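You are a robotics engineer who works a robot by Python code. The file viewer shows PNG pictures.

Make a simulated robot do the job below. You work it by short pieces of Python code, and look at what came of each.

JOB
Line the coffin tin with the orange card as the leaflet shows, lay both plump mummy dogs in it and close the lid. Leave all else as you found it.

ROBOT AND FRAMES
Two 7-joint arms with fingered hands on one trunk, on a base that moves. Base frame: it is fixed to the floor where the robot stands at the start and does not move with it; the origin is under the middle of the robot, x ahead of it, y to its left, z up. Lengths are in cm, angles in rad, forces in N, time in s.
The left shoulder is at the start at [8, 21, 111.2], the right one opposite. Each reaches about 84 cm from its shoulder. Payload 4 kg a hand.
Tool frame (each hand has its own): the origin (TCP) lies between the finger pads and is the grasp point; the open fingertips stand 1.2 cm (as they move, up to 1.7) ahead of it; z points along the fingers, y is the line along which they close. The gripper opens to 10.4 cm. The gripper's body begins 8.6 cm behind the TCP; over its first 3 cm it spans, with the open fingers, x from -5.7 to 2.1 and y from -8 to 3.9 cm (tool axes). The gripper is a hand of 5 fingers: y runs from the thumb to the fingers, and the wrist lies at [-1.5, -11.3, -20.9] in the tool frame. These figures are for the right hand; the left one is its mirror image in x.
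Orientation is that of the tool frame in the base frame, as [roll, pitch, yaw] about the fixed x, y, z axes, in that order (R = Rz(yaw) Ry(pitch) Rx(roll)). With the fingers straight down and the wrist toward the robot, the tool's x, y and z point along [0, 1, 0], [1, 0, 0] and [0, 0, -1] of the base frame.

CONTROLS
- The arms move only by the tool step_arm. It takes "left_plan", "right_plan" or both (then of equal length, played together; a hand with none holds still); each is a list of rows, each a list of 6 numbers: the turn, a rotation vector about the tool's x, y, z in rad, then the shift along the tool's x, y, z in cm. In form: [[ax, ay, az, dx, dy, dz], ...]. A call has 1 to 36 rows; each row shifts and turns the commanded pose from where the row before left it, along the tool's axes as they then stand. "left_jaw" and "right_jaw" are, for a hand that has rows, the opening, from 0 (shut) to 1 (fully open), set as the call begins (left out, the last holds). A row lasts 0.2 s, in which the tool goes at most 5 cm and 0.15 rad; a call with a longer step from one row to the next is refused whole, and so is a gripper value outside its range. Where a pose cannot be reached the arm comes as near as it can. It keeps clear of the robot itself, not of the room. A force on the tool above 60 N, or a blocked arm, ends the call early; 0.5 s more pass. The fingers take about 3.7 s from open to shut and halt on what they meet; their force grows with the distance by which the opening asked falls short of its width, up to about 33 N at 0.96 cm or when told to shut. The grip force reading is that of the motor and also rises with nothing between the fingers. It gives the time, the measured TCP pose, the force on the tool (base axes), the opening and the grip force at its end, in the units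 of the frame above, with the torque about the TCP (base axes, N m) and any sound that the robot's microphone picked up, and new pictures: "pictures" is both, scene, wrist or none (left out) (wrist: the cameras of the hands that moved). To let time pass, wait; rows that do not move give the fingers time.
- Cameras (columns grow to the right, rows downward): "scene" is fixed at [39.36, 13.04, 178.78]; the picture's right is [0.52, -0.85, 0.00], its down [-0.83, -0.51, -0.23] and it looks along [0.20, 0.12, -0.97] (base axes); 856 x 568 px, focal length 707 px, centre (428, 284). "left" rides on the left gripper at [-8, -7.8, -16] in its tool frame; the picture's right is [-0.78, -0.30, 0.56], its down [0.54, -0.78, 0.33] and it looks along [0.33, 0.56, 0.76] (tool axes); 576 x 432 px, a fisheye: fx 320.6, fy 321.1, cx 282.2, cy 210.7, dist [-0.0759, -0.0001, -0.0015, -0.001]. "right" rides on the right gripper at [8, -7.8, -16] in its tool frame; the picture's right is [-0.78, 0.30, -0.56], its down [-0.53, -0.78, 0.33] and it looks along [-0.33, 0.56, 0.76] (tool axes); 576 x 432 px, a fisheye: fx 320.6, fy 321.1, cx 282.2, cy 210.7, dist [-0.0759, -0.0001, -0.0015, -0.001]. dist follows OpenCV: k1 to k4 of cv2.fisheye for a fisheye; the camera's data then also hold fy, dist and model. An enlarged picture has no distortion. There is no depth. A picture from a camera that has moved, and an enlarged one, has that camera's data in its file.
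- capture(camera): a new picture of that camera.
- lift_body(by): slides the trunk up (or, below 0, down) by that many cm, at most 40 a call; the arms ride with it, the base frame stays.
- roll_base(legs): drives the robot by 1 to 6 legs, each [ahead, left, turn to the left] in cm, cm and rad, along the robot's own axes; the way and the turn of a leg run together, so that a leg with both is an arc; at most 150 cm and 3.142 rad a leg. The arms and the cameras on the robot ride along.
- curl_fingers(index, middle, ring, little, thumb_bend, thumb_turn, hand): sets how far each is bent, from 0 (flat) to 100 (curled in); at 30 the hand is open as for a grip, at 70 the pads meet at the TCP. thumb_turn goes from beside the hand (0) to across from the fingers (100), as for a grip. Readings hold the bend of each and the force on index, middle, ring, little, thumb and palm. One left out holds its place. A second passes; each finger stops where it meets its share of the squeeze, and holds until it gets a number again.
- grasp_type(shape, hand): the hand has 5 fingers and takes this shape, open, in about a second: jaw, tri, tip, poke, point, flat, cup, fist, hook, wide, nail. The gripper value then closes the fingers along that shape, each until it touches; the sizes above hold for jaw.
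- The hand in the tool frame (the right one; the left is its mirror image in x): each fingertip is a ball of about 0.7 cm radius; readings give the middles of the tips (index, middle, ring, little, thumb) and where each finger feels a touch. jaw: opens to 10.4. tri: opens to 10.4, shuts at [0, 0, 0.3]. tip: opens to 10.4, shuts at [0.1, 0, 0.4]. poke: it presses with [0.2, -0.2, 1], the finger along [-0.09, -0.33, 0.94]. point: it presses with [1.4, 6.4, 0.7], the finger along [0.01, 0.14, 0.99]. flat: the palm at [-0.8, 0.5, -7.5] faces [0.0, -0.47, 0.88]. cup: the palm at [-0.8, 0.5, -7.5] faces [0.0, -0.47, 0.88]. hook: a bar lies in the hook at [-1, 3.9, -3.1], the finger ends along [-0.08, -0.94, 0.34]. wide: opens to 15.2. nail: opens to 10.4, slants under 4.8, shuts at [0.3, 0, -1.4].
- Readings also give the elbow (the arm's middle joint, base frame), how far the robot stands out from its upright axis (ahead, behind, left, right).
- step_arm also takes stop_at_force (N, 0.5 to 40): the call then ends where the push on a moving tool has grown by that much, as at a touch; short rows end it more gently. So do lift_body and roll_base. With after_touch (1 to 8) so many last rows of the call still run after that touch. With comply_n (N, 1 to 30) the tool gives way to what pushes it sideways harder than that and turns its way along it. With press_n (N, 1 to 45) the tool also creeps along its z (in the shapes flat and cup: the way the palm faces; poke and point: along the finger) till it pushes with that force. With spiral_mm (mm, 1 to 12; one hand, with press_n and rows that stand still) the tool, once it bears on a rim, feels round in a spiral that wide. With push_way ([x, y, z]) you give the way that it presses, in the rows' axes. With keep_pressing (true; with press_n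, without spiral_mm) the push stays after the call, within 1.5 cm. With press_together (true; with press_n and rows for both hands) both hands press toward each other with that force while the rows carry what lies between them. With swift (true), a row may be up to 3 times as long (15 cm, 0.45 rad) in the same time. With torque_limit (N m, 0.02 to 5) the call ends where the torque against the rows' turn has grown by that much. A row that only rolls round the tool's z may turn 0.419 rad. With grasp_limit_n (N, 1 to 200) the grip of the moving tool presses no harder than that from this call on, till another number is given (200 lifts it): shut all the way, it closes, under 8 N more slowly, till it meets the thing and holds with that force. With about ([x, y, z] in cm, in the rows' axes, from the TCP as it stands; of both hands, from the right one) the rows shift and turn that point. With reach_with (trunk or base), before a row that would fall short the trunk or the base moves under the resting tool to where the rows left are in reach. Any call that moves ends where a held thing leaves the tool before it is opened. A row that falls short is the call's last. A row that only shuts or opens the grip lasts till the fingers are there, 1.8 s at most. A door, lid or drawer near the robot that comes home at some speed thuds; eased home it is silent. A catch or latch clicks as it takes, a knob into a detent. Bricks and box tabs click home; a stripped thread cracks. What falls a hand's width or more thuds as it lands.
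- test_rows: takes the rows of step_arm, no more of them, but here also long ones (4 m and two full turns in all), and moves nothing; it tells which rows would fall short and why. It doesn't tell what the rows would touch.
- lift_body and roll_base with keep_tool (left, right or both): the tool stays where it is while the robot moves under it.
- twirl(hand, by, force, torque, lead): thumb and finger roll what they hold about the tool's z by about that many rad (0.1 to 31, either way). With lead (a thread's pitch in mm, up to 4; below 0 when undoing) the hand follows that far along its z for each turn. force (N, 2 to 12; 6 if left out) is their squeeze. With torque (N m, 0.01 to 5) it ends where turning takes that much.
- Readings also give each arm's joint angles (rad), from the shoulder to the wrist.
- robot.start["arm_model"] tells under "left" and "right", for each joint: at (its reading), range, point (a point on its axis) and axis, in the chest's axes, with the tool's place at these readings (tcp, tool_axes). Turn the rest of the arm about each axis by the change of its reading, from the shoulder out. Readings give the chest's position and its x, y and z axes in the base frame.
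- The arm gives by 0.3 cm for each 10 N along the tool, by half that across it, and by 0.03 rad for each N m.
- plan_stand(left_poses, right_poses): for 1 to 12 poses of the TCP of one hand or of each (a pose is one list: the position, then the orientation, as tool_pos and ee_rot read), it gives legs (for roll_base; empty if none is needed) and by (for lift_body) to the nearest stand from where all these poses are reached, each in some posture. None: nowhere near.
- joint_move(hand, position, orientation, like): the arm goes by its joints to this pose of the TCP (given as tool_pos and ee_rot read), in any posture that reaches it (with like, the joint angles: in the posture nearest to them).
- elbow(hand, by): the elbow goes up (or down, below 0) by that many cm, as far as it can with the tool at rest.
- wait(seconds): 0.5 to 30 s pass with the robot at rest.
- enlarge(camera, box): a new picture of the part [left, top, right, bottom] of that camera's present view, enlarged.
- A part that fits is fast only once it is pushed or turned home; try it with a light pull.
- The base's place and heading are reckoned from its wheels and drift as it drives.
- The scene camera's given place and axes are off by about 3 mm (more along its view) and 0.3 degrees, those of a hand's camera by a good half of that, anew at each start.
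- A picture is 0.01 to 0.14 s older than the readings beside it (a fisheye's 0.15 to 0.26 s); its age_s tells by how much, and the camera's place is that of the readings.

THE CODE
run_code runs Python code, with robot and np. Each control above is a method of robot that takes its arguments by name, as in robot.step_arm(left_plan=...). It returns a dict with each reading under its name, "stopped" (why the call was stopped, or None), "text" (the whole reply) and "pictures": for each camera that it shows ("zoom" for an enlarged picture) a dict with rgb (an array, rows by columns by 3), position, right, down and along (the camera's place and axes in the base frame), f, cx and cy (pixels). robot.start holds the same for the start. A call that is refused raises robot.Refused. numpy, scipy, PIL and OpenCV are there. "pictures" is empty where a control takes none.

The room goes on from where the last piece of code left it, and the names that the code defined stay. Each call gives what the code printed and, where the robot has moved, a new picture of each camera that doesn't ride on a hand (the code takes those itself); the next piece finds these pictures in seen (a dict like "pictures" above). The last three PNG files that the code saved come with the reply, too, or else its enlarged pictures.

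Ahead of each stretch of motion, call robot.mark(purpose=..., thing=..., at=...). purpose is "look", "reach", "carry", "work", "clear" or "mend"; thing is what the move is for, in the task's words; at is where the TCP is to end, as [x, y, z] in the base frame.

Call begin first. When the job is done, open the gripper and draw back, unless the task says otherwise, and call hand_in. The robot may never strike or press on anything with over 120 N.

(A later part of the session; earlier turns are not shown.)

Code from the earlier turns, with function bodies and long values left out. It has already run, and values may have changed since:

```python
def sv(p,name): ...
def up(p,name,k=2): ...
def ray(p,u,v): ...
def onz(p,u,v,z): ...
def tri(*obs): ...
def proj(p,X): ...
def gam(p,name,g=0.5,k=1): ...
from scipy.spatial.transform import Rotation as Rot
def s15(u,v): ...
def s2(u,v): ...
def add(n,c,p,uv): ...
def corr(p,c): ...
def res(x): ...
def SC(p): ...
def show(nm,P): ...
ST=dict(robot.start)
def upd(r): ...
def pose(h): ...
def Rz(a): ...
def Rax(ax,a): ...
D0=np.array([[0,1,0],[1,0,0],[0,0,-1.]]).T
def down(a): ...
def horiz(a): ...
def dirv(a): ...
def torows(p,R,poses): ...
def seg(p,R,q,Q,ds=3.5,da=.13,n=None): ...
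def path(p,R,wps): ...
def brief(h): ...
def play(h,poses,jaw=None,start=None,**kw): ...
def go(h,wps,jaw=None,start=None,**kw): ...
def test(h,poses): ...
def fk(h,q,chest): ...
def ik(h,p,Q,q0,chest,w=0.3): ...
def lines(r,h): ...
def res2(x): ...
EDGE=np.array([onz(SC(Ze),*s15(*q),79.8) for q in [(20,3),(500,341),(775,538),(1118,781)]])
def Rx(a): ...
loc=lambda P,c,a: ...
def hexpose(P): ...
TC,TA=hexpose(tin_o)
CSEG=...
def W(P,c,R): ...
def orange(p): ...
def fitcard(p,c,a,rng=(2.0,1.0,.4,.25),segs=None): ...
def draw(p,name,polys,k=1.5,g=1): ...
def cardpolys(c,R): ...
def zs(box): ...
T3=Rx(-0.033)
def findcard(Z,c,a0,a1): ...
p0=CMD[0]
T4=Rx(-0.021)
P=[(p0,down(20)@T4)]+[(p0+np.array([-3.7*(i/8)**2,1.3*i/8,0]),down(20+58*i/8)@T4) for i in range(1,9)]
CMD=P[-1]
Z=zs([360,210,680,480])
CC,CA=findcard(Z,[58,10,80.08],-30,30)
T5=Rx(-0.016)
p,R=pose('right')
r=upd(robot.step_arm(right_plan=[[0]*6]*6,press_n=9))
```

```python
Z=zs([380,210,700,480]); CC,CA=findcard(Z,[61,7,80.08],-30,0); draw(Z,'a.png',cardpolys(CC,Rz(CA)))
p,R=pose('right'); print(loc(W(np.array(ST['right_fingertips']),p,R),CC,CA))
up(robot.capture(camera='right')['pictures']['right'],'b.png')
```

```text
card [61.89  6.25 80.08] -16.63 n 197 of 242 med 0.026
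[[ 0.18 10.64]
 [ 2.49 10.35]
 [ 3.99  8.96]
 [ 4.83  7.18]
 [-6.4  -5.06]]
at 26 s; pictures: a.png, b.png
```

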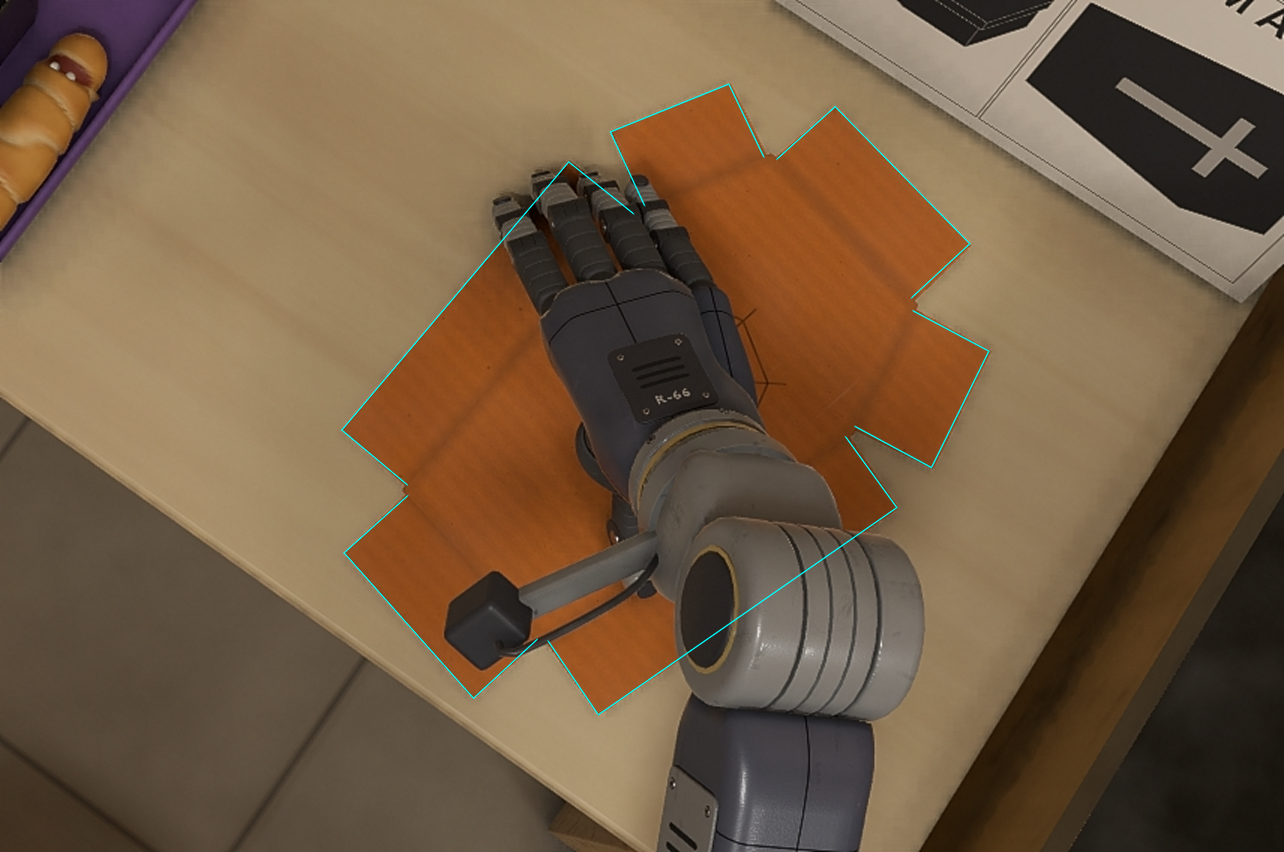

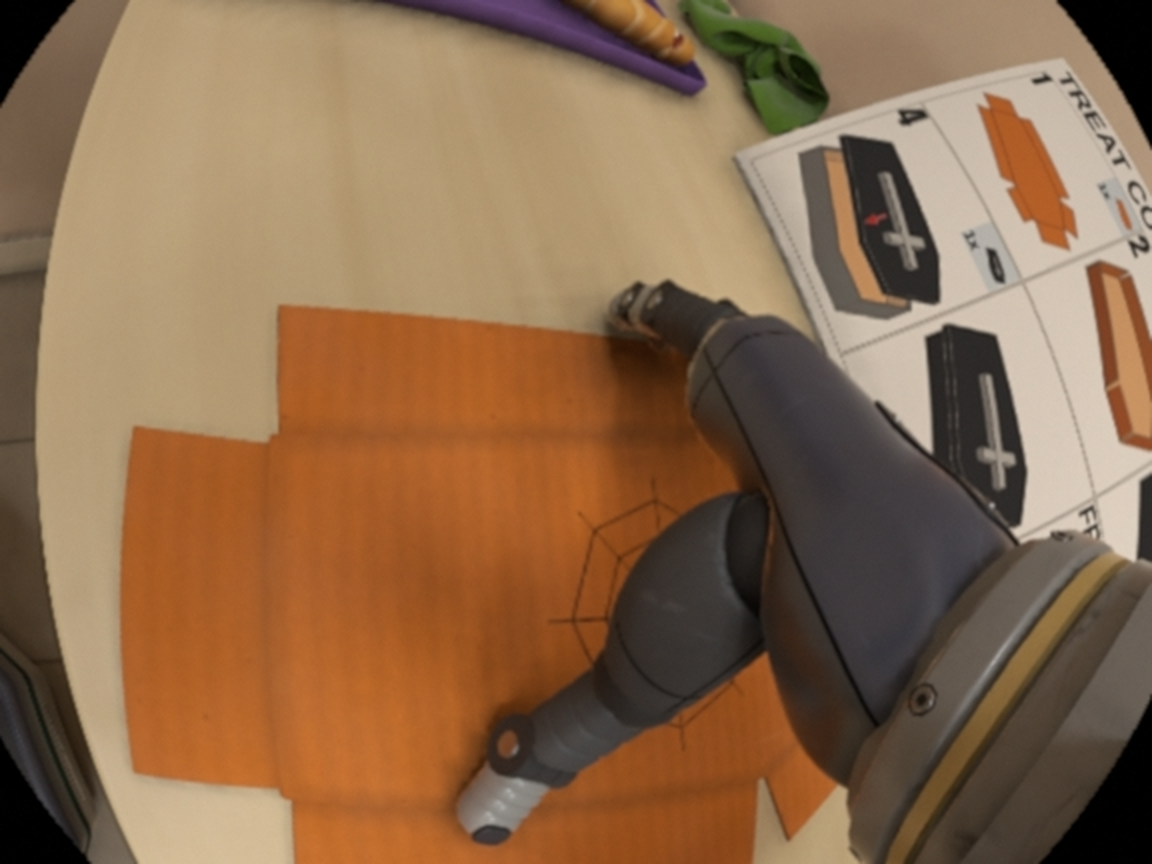

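```python
robot.mark(purpose='mend',thing='orange card',at=[61.9,6.5,79.4])
p,R=pose('right')
r=go('right',[(p+[0,0,1.5],R,.8)])
r=upd(robot.curl_fingers(middle=6,hand='right'))
T5=Rx(-0.006)
r=go('right',[([61.9,6.6,80.6],down(3)@T5),([61.9,6.6,79.7],down(2)@T5,.6)]); print(ST['right_fingertips'])
if r['stopped'] is None:
    r=upd(robot.step_arm(right_plan=[[0]*6]*6,press_n=9)); lines(r,'right')
```

```text
t 26.5 stop stopped in row 2 (right hand): the held thing left the tool; the commanded pose is now the measured one right pos [59.98, 9.19, 80.39] rot [3.124, 0.001, 2.392] F [-0.1, 0.4, 0.7] T [0.01, -0.01, 0.0] w 15.58 g 0.0 ff [0.1, 0.1, 0.0, 0.1, 0.0, 0.1] elbow [27.26, -10.8, 90.08] q [-0.483, 0.862, 0.105, 1.021, 0.188, -1.271, -0.431]
t 29.5 stop None right pos [61.9, 6.61, 79.71] rot [3.137, 0.002, 1.603] F [-0.2, -0.1, -0.7] T [0.02, 0.02, 0.0] w 15.58 g 0.1 ff [0.0, 0.0, 0.1, 0.0, 0.1, 0.0] elbow [25.77, -9.14, 90.29] q [-0.595, 0.86, 0.096, 1.007, -0.374, -1.279, 0.478]
[[1.06, 8.63, -1.38], [-1.02, 9.74, -1.18], [-3.1, 8.82, -1.4], [-4.66, 7.67, -3.76], [-0.06, -8.44, -1.58]]
clock: 31.2
right_tool_pos: [61.95, 6.8, 79.24]
right_ee_rot: [3.129, 0.0, 1.602]
right_wrist_force: [-1.7, -0.9, 7.4]
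right_mean force: [-0.99, -0.11, 6.53]
right_wrist_torque: [-0.07, -0.04, 0.01]
right_grip_width: 15.65
right_grasp_force: 3.9
right_shape: fingers
right_bend: [9.0, 5.0, 9.0, 0.0, 0.0, 100.0]
right_finger forces: [0.2, 3.6, 0.1, 0.0, 4.3, 0.0]
right_fingertips: [[1.04, 8.75, -1.44], [-1.12, 9.97, -1.31], [-3.1, 8.82, -1.4], [-4.66, 7.67, -3.76], [0.05, -8.47, -1.61]]
right_touch: [-, [-1.14, 10.04, -0.83], -, -, [-0.01, -8.44, -1.01]]
right_joint angles: [-0.593, 0.852, 0.094, 0.998, -0.375, -1.258, 0.487]
right_elbow: [25.46, -8.98, 89.88]
right joints allow a turn about the tool's z of: [1.047, -1.571]
robot x, y, heading: [-0.28, -0.06, 0.003]
chest position: [0.15, 0.2, 111.24]
at 31 s; pictures: scene
```

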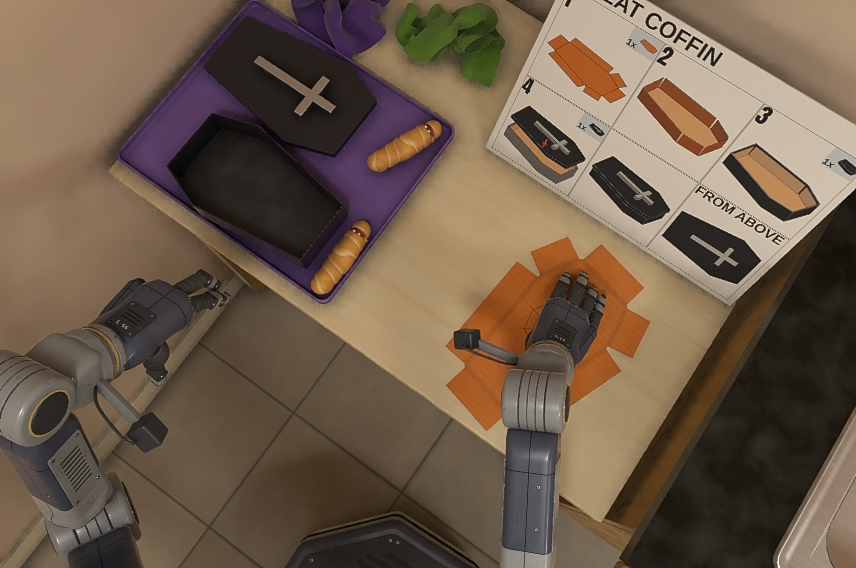

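```python
robot.mark(purpose='work',thing='orange card',at=[57.5,9.5,79.3])
p0=np.array([61.9,6.6,79.3]); T6=Rx(-0.002)
P=[(p0+np.array([-4.4*(i/16)**2,2.9*i/16,0]),down(2+80*i/16)@T6) for i in range(1,17)]
r=play('right',P,start=(p0,down(2)@T5),press_n=9); CMD=P[-1]; print(ST['right_touch'],ST['right_fingertips'])
Z=zs([360,210,680,480]); CC,CA=findcard(Z,[58,9,80.08],0,70); draw(Z,'a.png',cardpolys(CC,Rz(CA)))
p,R=pose('right'); print(loc(W(np.array(ST['right_fingertips']),p,R),CC,CA))
```

```text
t 34.8 stop stopped in row 16 (right hand): the held thing left the tool; the commanded pose is now the measured one right pos [58.55, 9.47, 79.22] rot [3.139, 0.005, 2.841] F [-0.2, -0.9, 3.8] T [-0.06, -0.01, 0.01] w 16.09 g 1.7 ff [0.0, 1.4, 0.0, 0.0, 1.8, 0.0] elbow [29.1, -11.56, 91.84] q [-0.407, 0.939, 0.068, 0.85, 0.452, -1.377, -0.913]
[None, [-1.79, 9.76, -0.74], None, None, [0.12, -8.31, -0.89]] [[1.32, 9.05, -1.98], [-1.87, 9.78, -1.28], [-3.11, 8.82, -1.54], [-4.66, 7.67, -3.76], [0.02, -8.37, -1.64]]
card [62.24  6.47 80.08] 18.55 n 188 of 242 med 0.036
[[ 1.67 12.13]
 [ 4.69 10.86]
 [ 5.13  9.35]
 [ 5.7   7.51]
 [-7.46 -2.76]]
at 35 s; pictures: scene, a.png
```

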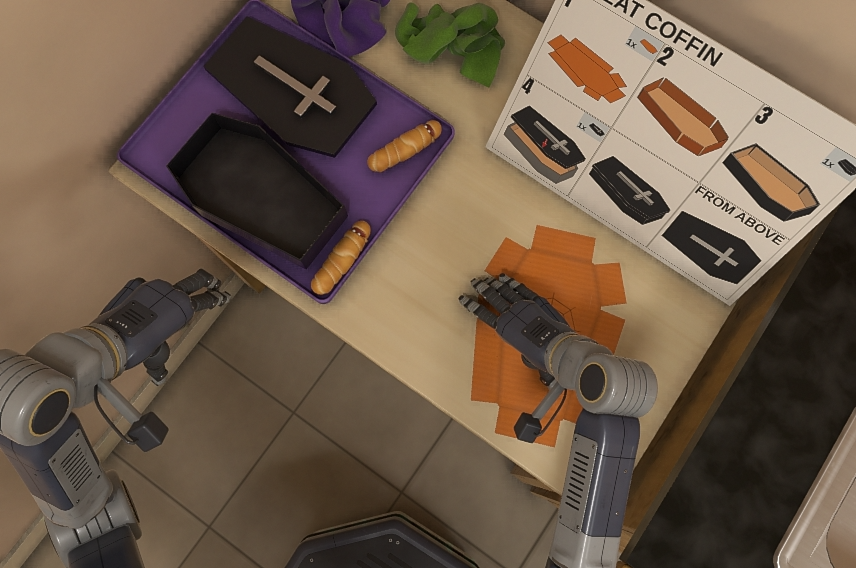

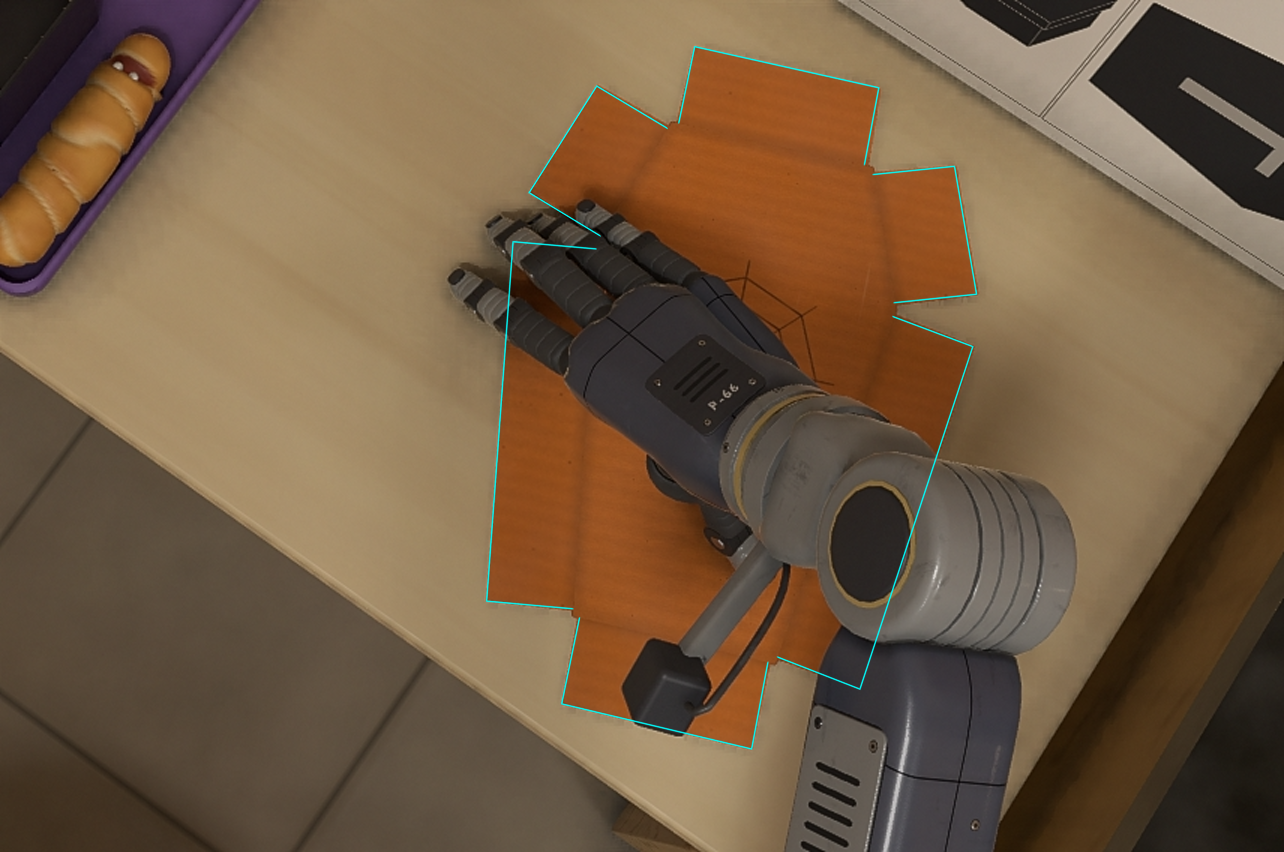

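```python
robot.mark(purpose='mend',thing='orange card',at=[62.6,5.6,79.4])
p,R=pose('right')
r=go('right',[(p+[0,0,1.5],R,.8)])
r=upd(robot.curl_fingers(index=13,middle=7,ring=13,hand='right'))
T5=Rx(-0.014)
r=go('right',[([62.5,5.4,80.6],down(36)@T5),([62.5,5.4,79.8],down(35)@T5,.6)]); print(ST['right_fingertips'])
if r['stopped'] is None:
    r=upd(robot.step_arm(right_plan=[[0]*6]*5,press_n=5)); lines(r,'right')
```

```text
t 35.7 stop None right pos [58.41, 9.53, 80.53] rot [3.137, 0.004, 2.842] F [0.0, 0.1, 0.9] T [0.01, -0.02, -0.02] w 15.56 g 0.1 ff [0.0, 0.1, 0.1, 0.0, 0.1, 0.0] elbow [29.05, -11.8, 92.06] q [-0.405, 0.951, 0.066, 0.873, 0.45, -1.408, -0.899]
t 38.6 stop None right pos [62.5, 5.41, 79.75] rot [3.129, -0.003, 2.181] F [0.1, -1.2, 0.1] T [-0.01, -0.01, 0.01] w 15.13 g 0.0 ff [0.0, 0.0, 0.0, 0.0, 0.0, 0.0] elbow [27.2, -12.13, 90.13] q [-0.424, 0.848, 0.086, 1.03, 0.105, -1.237, -0.262]
[[0.87, 8.22, -1.02], [-1.05, 9.74, -1.13], [-2.98, 8.25, -1.05], [-4.66, 7.67, -3.76], [0.0, -8.41, -1.46]]
clock: 40.1
right_tool_pos: [62.54, 5.45, 79.44]
right_ee_rot: [3.121, -0.003, 2.181]
right_wrist_force: [-1.8, 0.7, 4.4]
right_mean force: [-0.45, 0.0, 2.29]
right_wrist_torque: [0.07, -0.23, 0.0]
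right_grip_width: 15.26
right_grasp_force: 2.1
right_shape: fingers
right_bend: [13.0, 7.0, 12.0, 0.0, 0.0, 100.0]
right_finger forces: [0.2, 1.0, 2.2, 0.0, 0.9, 0.1]
right_fingertips: [[0.84, 8.26, -1.12], [-1.25, 9.67, -1.12], [-3.07, 8.37, -1.11], [-4.66, 7.67, -3.76], [0.0, -8.41, -1.46]]
right_touch: [-, [-1.24, 9.66, -0.44], [-3.04, 8.33, -0.51], -, [-0.01, -8.39, -0.95]]
right_joint angles: [-0.424, 0.84, 0.084, 1.026, 0.106, -1.216, -0.265]
right_elbow: [27.18, -12.39, 89.37]
right joints allow a turn about the tool's z of: [1.571, -1.047]
robot x, y, heading: [-0.28, -0.06, 0.003]
chest position: [0.13, 0.09, 111.23]
at 40 s; pictures: scene
```

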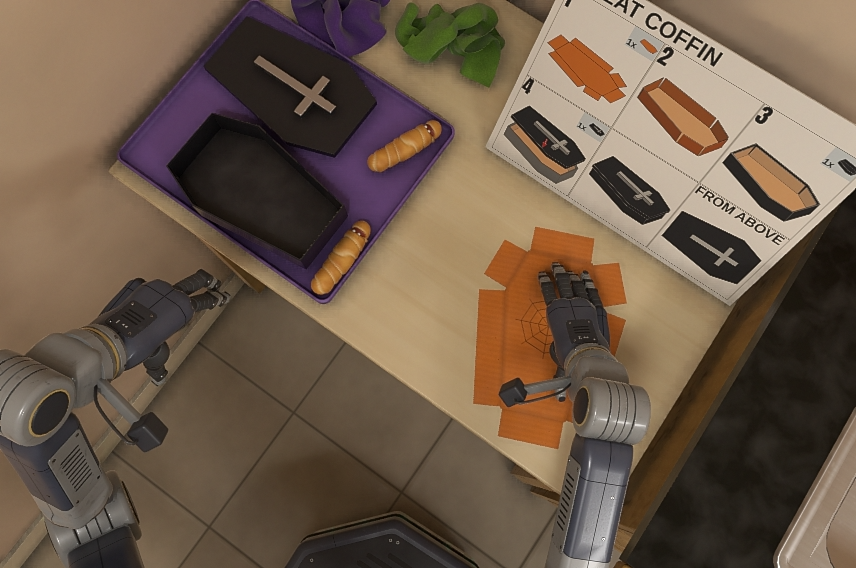

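```python
robot.mark(purpose='work',thing='orange card',at=[62.3,5.9,79.4])
p0=np.array([62.5,5.4,79.4]); T6=Rx(-0.018)
P=[(p0+np.array([-.2*i/7,.5*i/7,0]),down(35+48*i/7)@T6) for i in range(1,8)]
r=play('right',P,start=(p0,down(35)@T5),press_n=5); CMD=P[-1]; print(ST['right_touch'],ST['right_fingertips'])
Z=zs([380,210,700,480]); CC,CA=findcard(Z,[62,6,80.08],15,75); draw(Z,'a.png',cardpolys(CC,Rz(CA)))
p,R=pose('right'); print(loc(W(np.array(ST['right_fingertips']),p,R),CC,CA))
```

```text
t 42.0 stop None right pos [62.54, 5.98, 79.52] rot [3.113, -0.003, 3.009] F [0.2, -0.2, 3.1] T [-0.09, 0.0, -0.07] w 15.15 g 1.3 ff [0.9, 0.0, 0.3, 0.0, 2.2, 0.1] elbow [32.97, -13.46, 96.54] q [-0.286, 1.131, 0.08, 0.494, 0.56, -1.381, -1.239]
[[0.93, 8.18, -0.4], None, None, None, [0.03, -8.41, -0.96]] [[0.9, 8.21, -0.96], [-1.14, 9.81, -1.15], [-3.02, 8.29, -1.08], [-4.66, 7.67, -3.76], [0.05, -8.5, -1.54]]
card [59.55  6.59 80.08] 48.68 n 192 of 242 med 0.023
[[ 7.82  2.63]
 [10.28  1.82]
 [10.06 -0.59]
 [10.4  -2.34]
 [-5.61 -7.36]]
at 42 s; pictures: scene, a.png
```

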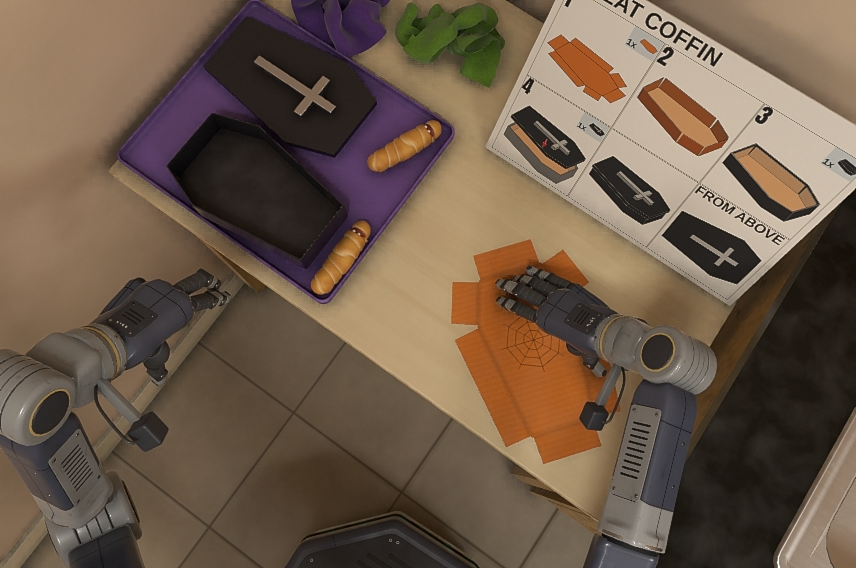

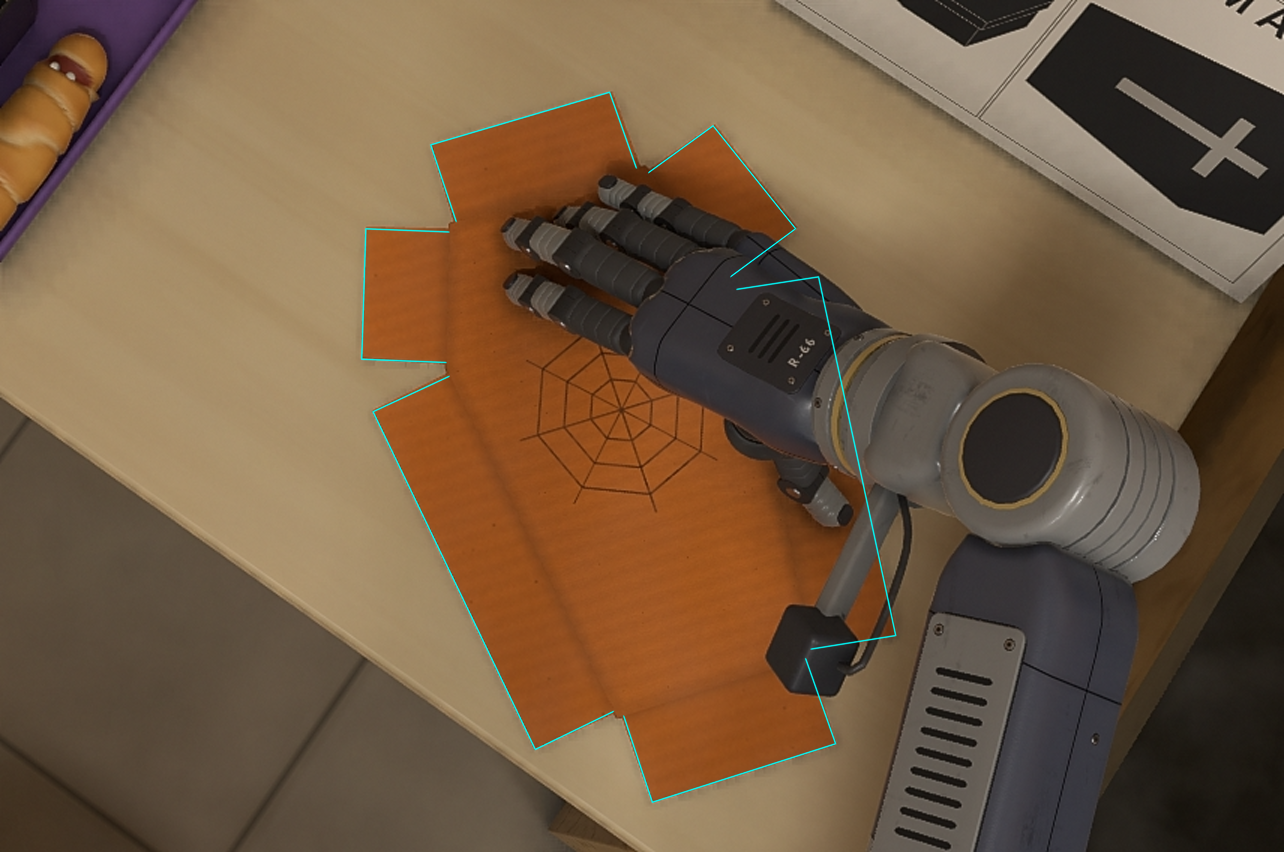

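```python
robot.mark(purpose='work',thing='orange card',at=[52.3,9.4,79.4])
p0=CMD[0]; T7=Rx(-0.016)
P=[(p0+np.array([-10.0,3.5,0])*i/10,down(83+5*i/10)@T7) for i in range(1,11)]
r=play('right',P,start=CMD,press_n=4); CMD=P[-1]; print(ST['right_touch'])
Z=zs([330,240,650,520]); CC,CA=findcard(Z,[51,9,80.08],30,75); draw(Z,'a.png',cardpolys(CC,Rz(CA))+[(EDGE,(255,0,0),False)])
p,R=pose('right'); print(loc(W(np.array(ST['right_fingertips']),p,R),CC,CA))
```

```text
t 44.5 stop None right pos [52.55, 9.32, 79.46] rot [3.117, 0.005, 3.104] F [1.3, -0.5, 5.2] T [0.11, -0.02, 0.01] w 15.2 g 2.0 ff [1.2, 1.0, 0.5, 0.0, 1.7, 0.0] elbow [27.09, -12.89, 89.36] q [-0.41, 0.827, 0.049, 1.045, 0.569, -1.564, -1.077]
[[0.88, 8.2, -0.5], [-1.2, 9.69, -0.52], [-2.96, 8.34, -0.49], None, [-0.13, -8.38, -0.92]]
card [49.93  9.65 80.08] 53.01 n 208 of 242 med 0.035
[[ 7.56  3.13]
 [ 9.98  2.36]
 [ 9.81 -0.05]
 [10.18 -1.78]
 [-5.59 -7.19]]
at 44 s; pictures: scene, a.png
```

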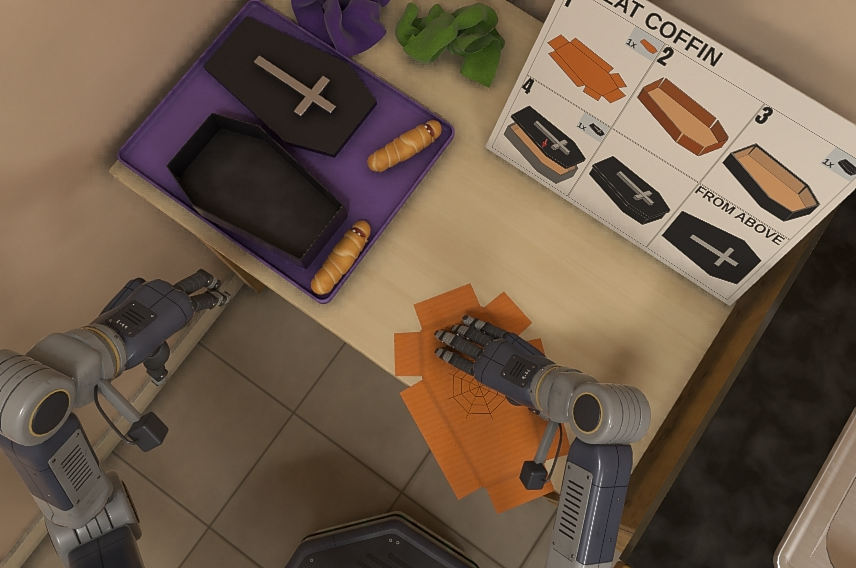

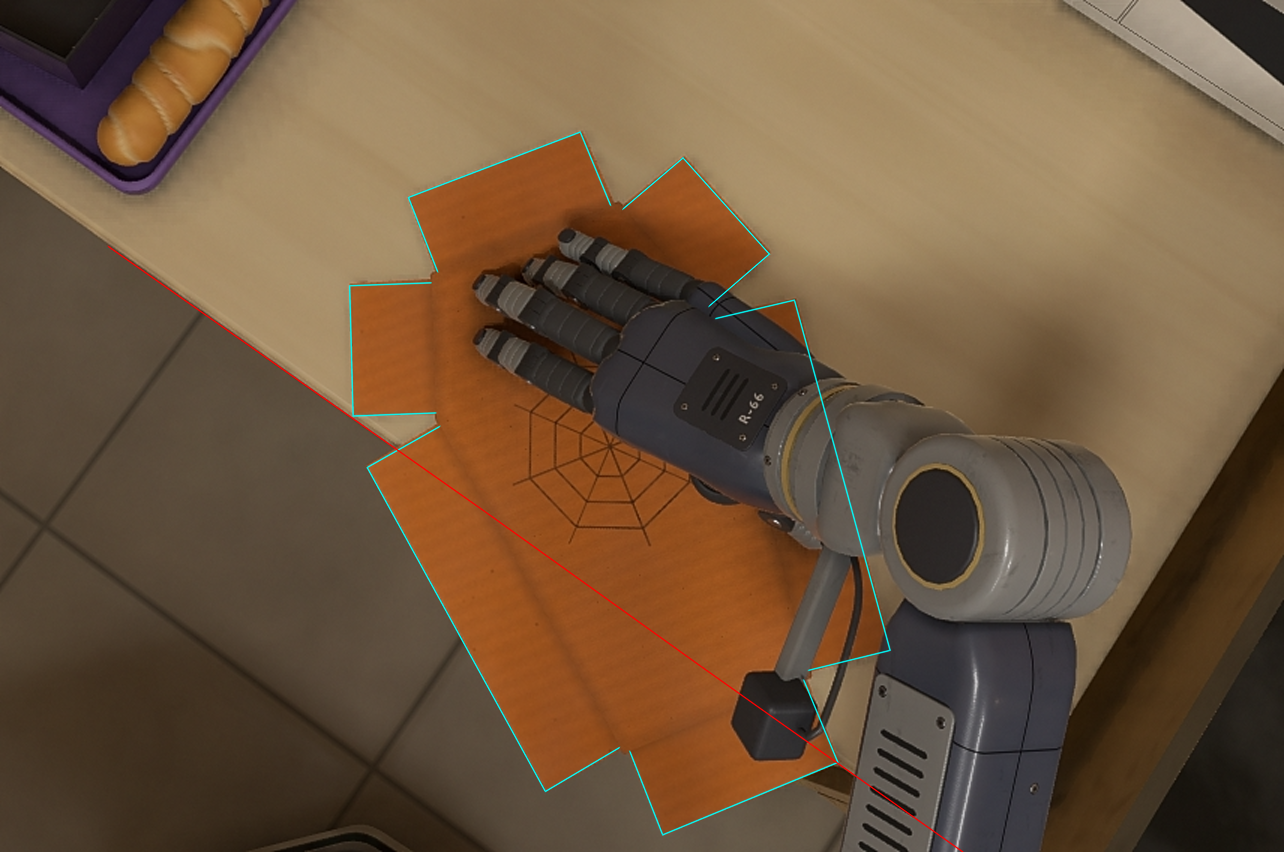

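```python
def resample(p,R,wps,n):
    P=[(p,R)]+path(p,R,[(w[0],w[1],.2,.01) for w in wps])
    d=[0]+[max(np.linalg.norm(b[0]-a[0])/3.5,np.linalg.norm(Rot.from_matrix(a[1].T@b[1]).as_rotvec())/.13) for a,b in zip(P[:-1],P[1:])]
    s=np.cumsum(d);return [P[min(len(P)-1,np.searchsorted(s,s[-1]*i/n-1e-9))] for i in range(1,n+1)]
nl=np.array([-0.1426,0.9898]); GL=np.array([0.1,0])+8.6*nl
G=W(GL,CC,Rz(CA))[0]; G[2]=80.06; GA=CA+8.2-90; print(G,GA)
pre=G-4.5*dirv(GA)
pl,Rl=pose('left'); pr,Rr=pose('right')
RP=Rz(25)@Rax([0,1,0],-25)@D0
n=16
PL=resample(pl,Rl,[(G-7.5*dirv(GA)+[0,2,.5],horiz(GA+2)),(pre,horiz(GA))],n)
PR=[(pr+[0,0,1.0],Rr),(pr+[0,0,3],Rr)]+resample(pr+[0,0,3],Rr,[([49,0,94],Rz(60)@Rax([0,1,0],-12)@D0),([37,-19,99],RP)],n-2)
a=dict(left_plan=torows(pl,Rl,PL),right_plan=torows(pr,Rr,PR))
t=robot.test_rows(**a); print(t['text'])
if 'every row' in t['text']:
    robot.mark(purpose='reach',thing='orange card',at=list(map(float,G)))
    r=upd(robot.step_arm(**a,left_jaw=.3,right_jaw=1.0)); brief('left'); brief('right'); print(ST['left_fingertips'])
    L1=robot.capture(camera='left')['pictures']['left']; up(L1,'a.png')
```

```text
[42.45 13.88 80.06] -28.786526669976922
right hand would fall short: row 16 (row 16: the arm would meet the robot's body; short by 0.3 cm and 0.017 rad; the last pose is in reach with the trunk moved by -5.0 cm; with reach_with the robot looks for a place from which the rows are in reach)
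left fingertips at the last pose, as now bent (base frame): [[38.2, 15.2, 85.9], [39.1, 16.6, 86.0], [34.7, 20.9, 79.4], [34.7, 22.1, 79.3], [38.5, 16.0, 74.1]]
right fingertips at the last pose, as now bent (base frame): [[43.0, -15.0, 103.5], [45.0, -16.3, 104.1], [44.6, -18.5, 103.5], [43.8, -20.7, 105.6], [29.5, -22.5, 97.0]]
at 44 s; pictures: scene
```

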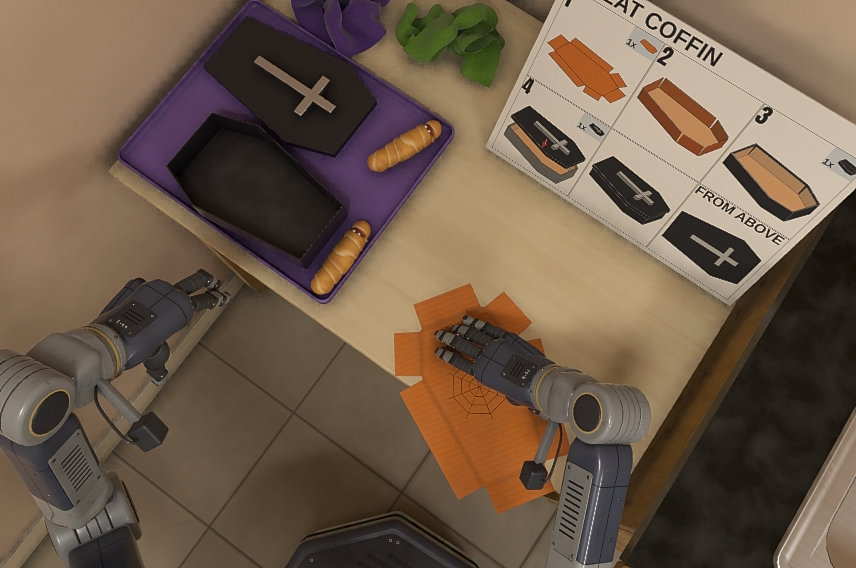

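```python
PR=[(pr+[0,0,1.0],Rr),(pr+[0,0,3],Rr)]+resample(pr+[0,0,3],Rr,[([50,0,94],Rz(60)@Rax([0,1,0],-12)@D0),([42,-19,99],RP)],n-2)
a=dict(left_plan=torows(pl,Rl,PL),right_plan=torows(pr,Rr,PR))
t=robot.test_rows(**a); print(t['text'])
G2=W(GL,TC,Rz(TA))[0]; GA2=TA+8.2-90
t2=test('left',PL+path(pre,horiz(GA),[(G,horiz(GA)),(G+[0,0,12],horiz(GA),6),(G2+[0,0,7],horiz(GA2),6),(G2,horiz(GA2)),(G2-5*dirv(GA2),horiz(GA2))]))
if 'every row' in t['text'] and 'every row' in t2['text']:
    robot.mark(purpose='reach',thing='orange card',at=list(map(float,G)))
    r=upd(robot.step_arm(**a,left_jaw=.3,right_jaw=1.0)); brief('left'); brief('right'); print(ST['left_fingertips'])
    L1=robot.capture(camera='left')['pictures']['left']; up(L1,'a.png')
```

```text
every row is in reach
left fingertips at the last pose, as now bent (base frame): [[38.2, 15.2, 85.9], [39.1, 16.6, 86.0], [34.7, 20.9, 79.4], [34.7, 22.1, 79.3], [38.5, 16.0, 74.1]]
right fingertips at the last pose, as now bent (base frame): [[48.0, -15.0, 103.5], [50.0, -16.2, 104.1], [49.7, -18.5, 103.5], [48.9, -20.6, 105.6], [34.5, -22.5, 97.0]]
every row is in reach
left fingertips at the last pose, as now bent (base frame): [[44.3, 50.2, 91.1], [44.3, 51.9, 91.2], [38.3, 53.0, 84.6], [37.6, 54.1, 84.5], [44.2, 51.0, 79.3]]
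t 48.8 stop None left pos [38.28, 16.05, 79.98] rot [1.57, -0.003, 1.064] F [0.2, 0.2, 0.1] T [-0.02, 0.03, -0.01] w 3.34 g 0.1 ff [0.0, 0.1, 0.0, 0.0, 0.1, 0.0] elbow [4.82, 7.59, 84.69] q [1.377, -0.414, -0.419, 1.325, 2.005, -1.799, -2.18]
t 48.8 stop None right pos [42.02, -18.81, 98.89] rot [2.713, 0.008, 2.015] F [0.5, 0.1, 0.0] T [0.01, 0.0, 0.03] w 15.19 g 0.1 ff [0.0, 0.0, 0.1, 0.1, 0.0, 0.0] elbow [21.95, -20.19, 84.52] q [-0.017, 0.548, 0.45, 2.372, 0.606, -2.011, -0.4]
[[-0.77, 2.22, 0.24], [0.9, 2.24, 0.34], [2.42, -0.71, -5.55], [3.62, -0.75, -6.14], [0.04, -2.29, 0.25]]
at 49 s; pictures: scene, a.png
```

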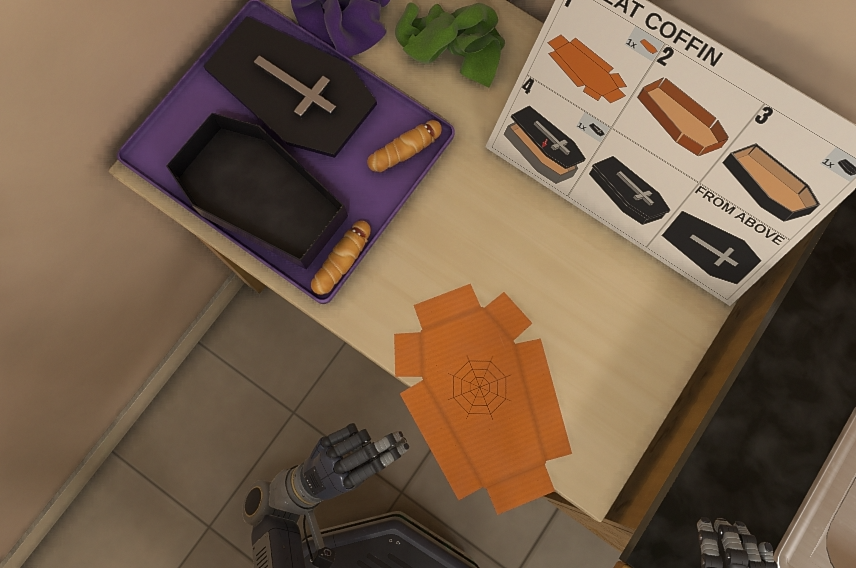

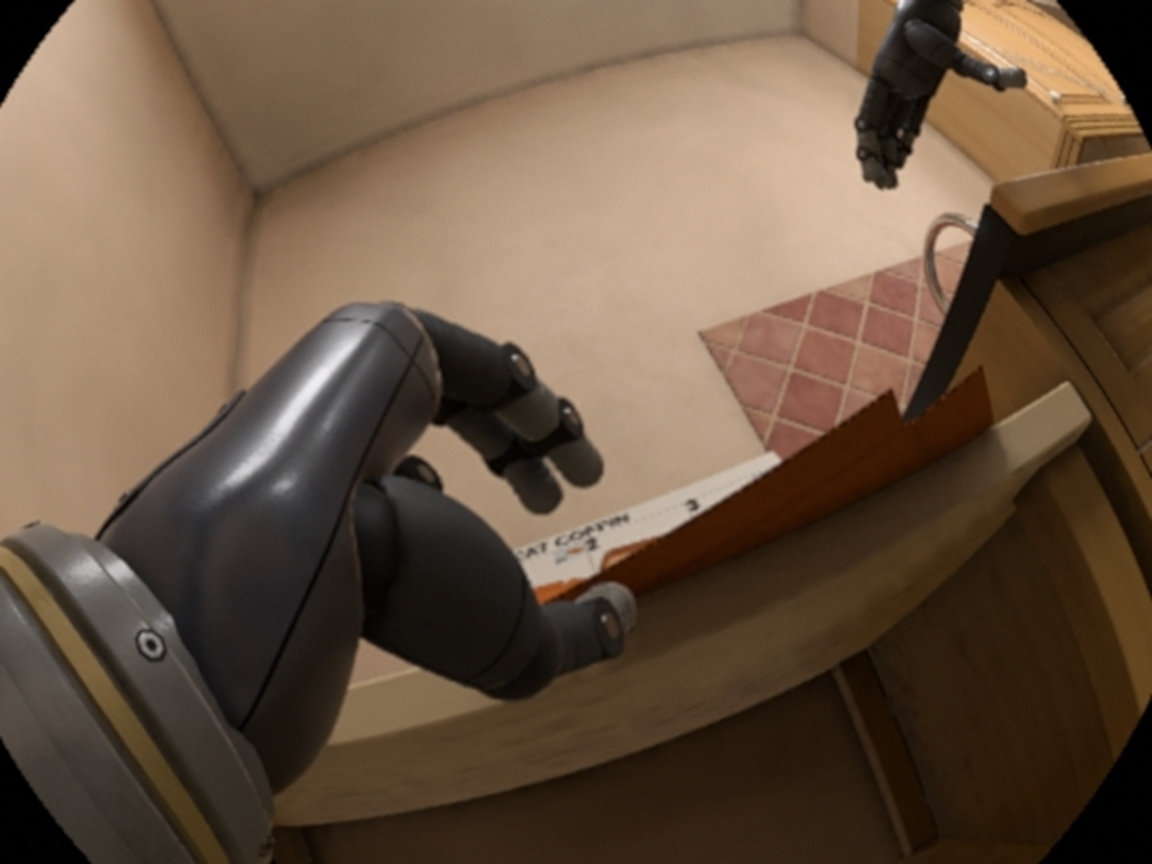

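```python
Z=zs([330,240,650,520]); CC,CA=fitcard(Z,CC,CA)
G=W(GL,CC,Rz(CA))[0]; G[2]=80.06; GA=CA+8.2-90
robot.mark(purpose='reach',thing='orange card',at=list(map(float,G)))
r=go('left',[(G,horiz(GA),1.2)],start=PL[-1]); CMD=(G,horiz(GA))
r=upd(robot.step_arm(left_plan=[[0]*6]*2,left_jaw=0,grasp_limit_n=18)); lines(r,'left')
Z=zs([330,240,650,520]); fitcard(Z,CC,CA); draw(Z,'a.png',cardpolys(CC,Rz(CA)))
up(robot.capture(camera='left')['pictures']['left'],'b.png'); up(robot.capture(camera='right')['pictures']['right'],'c.png')
```

```text
card [49.9   9.58 80.08] 53.12 n 242 of 242 med 0.045
t 50.0 stop None left pos [42.37, 13.77, 79.97] rot [1.57, -0.003, 1.063] F [-0.4, -0.4, -0.3] T [0.02, -0.05, 0.01] w 3.34 g 0.1 ff [0.1, 0.0, 0.0, 0.1, 0.0, 0.0] elbow [4.69, 8.81, 83.89] q [1.405, -0.38, -0.616, 1.271, 2.044, -1.663, -2.271]
clock: 52.7
left_tool_pos: [42.17, 13.74, 80.03]
left_ee_rot: [1.569, -0.005, 1.063]
left_wrist_force: [0.6, -0.8, 0.7]
left_mean force: [-0.19, -0.08, 0.7]
left_wrist_torque: [0.04, -0.05, 0.0]
left_grip_width: 0.0
left_grasp_force: 18.0
left_shape: tri
left_bend: [71.0, 71.0, 100.0, 100.0, 69.0, 100.0]
left_finger forces: [6.6, 10.1, 0.0, 0.0, 14.8, 0.1]
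left_fingertips: [[-0.79, 0.42, 0.31], [1.12, 0.42, 0.44], [2.47, -0.65, -6.18], [3.66, -0.73, -6.88], [-0.03, -0.71, 0.23]]
left_touch: [[-0.81, -0.05, 0.22], [1.17, 0.02, 0.34], -, -, [-0.03, -0.19, 0.2]]
left_joint angles: [1.405, -0.382, -0.613, 1.274, 2.044, -1.665, -2.269]
left_elbow: [4.69, 8.81, 83.89]
left joints allow a turn about the tool's z of: [1.047, -1.396]
robot x, y, heading: [-0.28, -0.06, 0.003]
chest position: [0.21, -0.07, 111.2]
card [50.1   9.54 80.08] 52.39 n 222 of 242 med 0.095
at 53 s; pictures: scene, a.png, b.png, c.png
```

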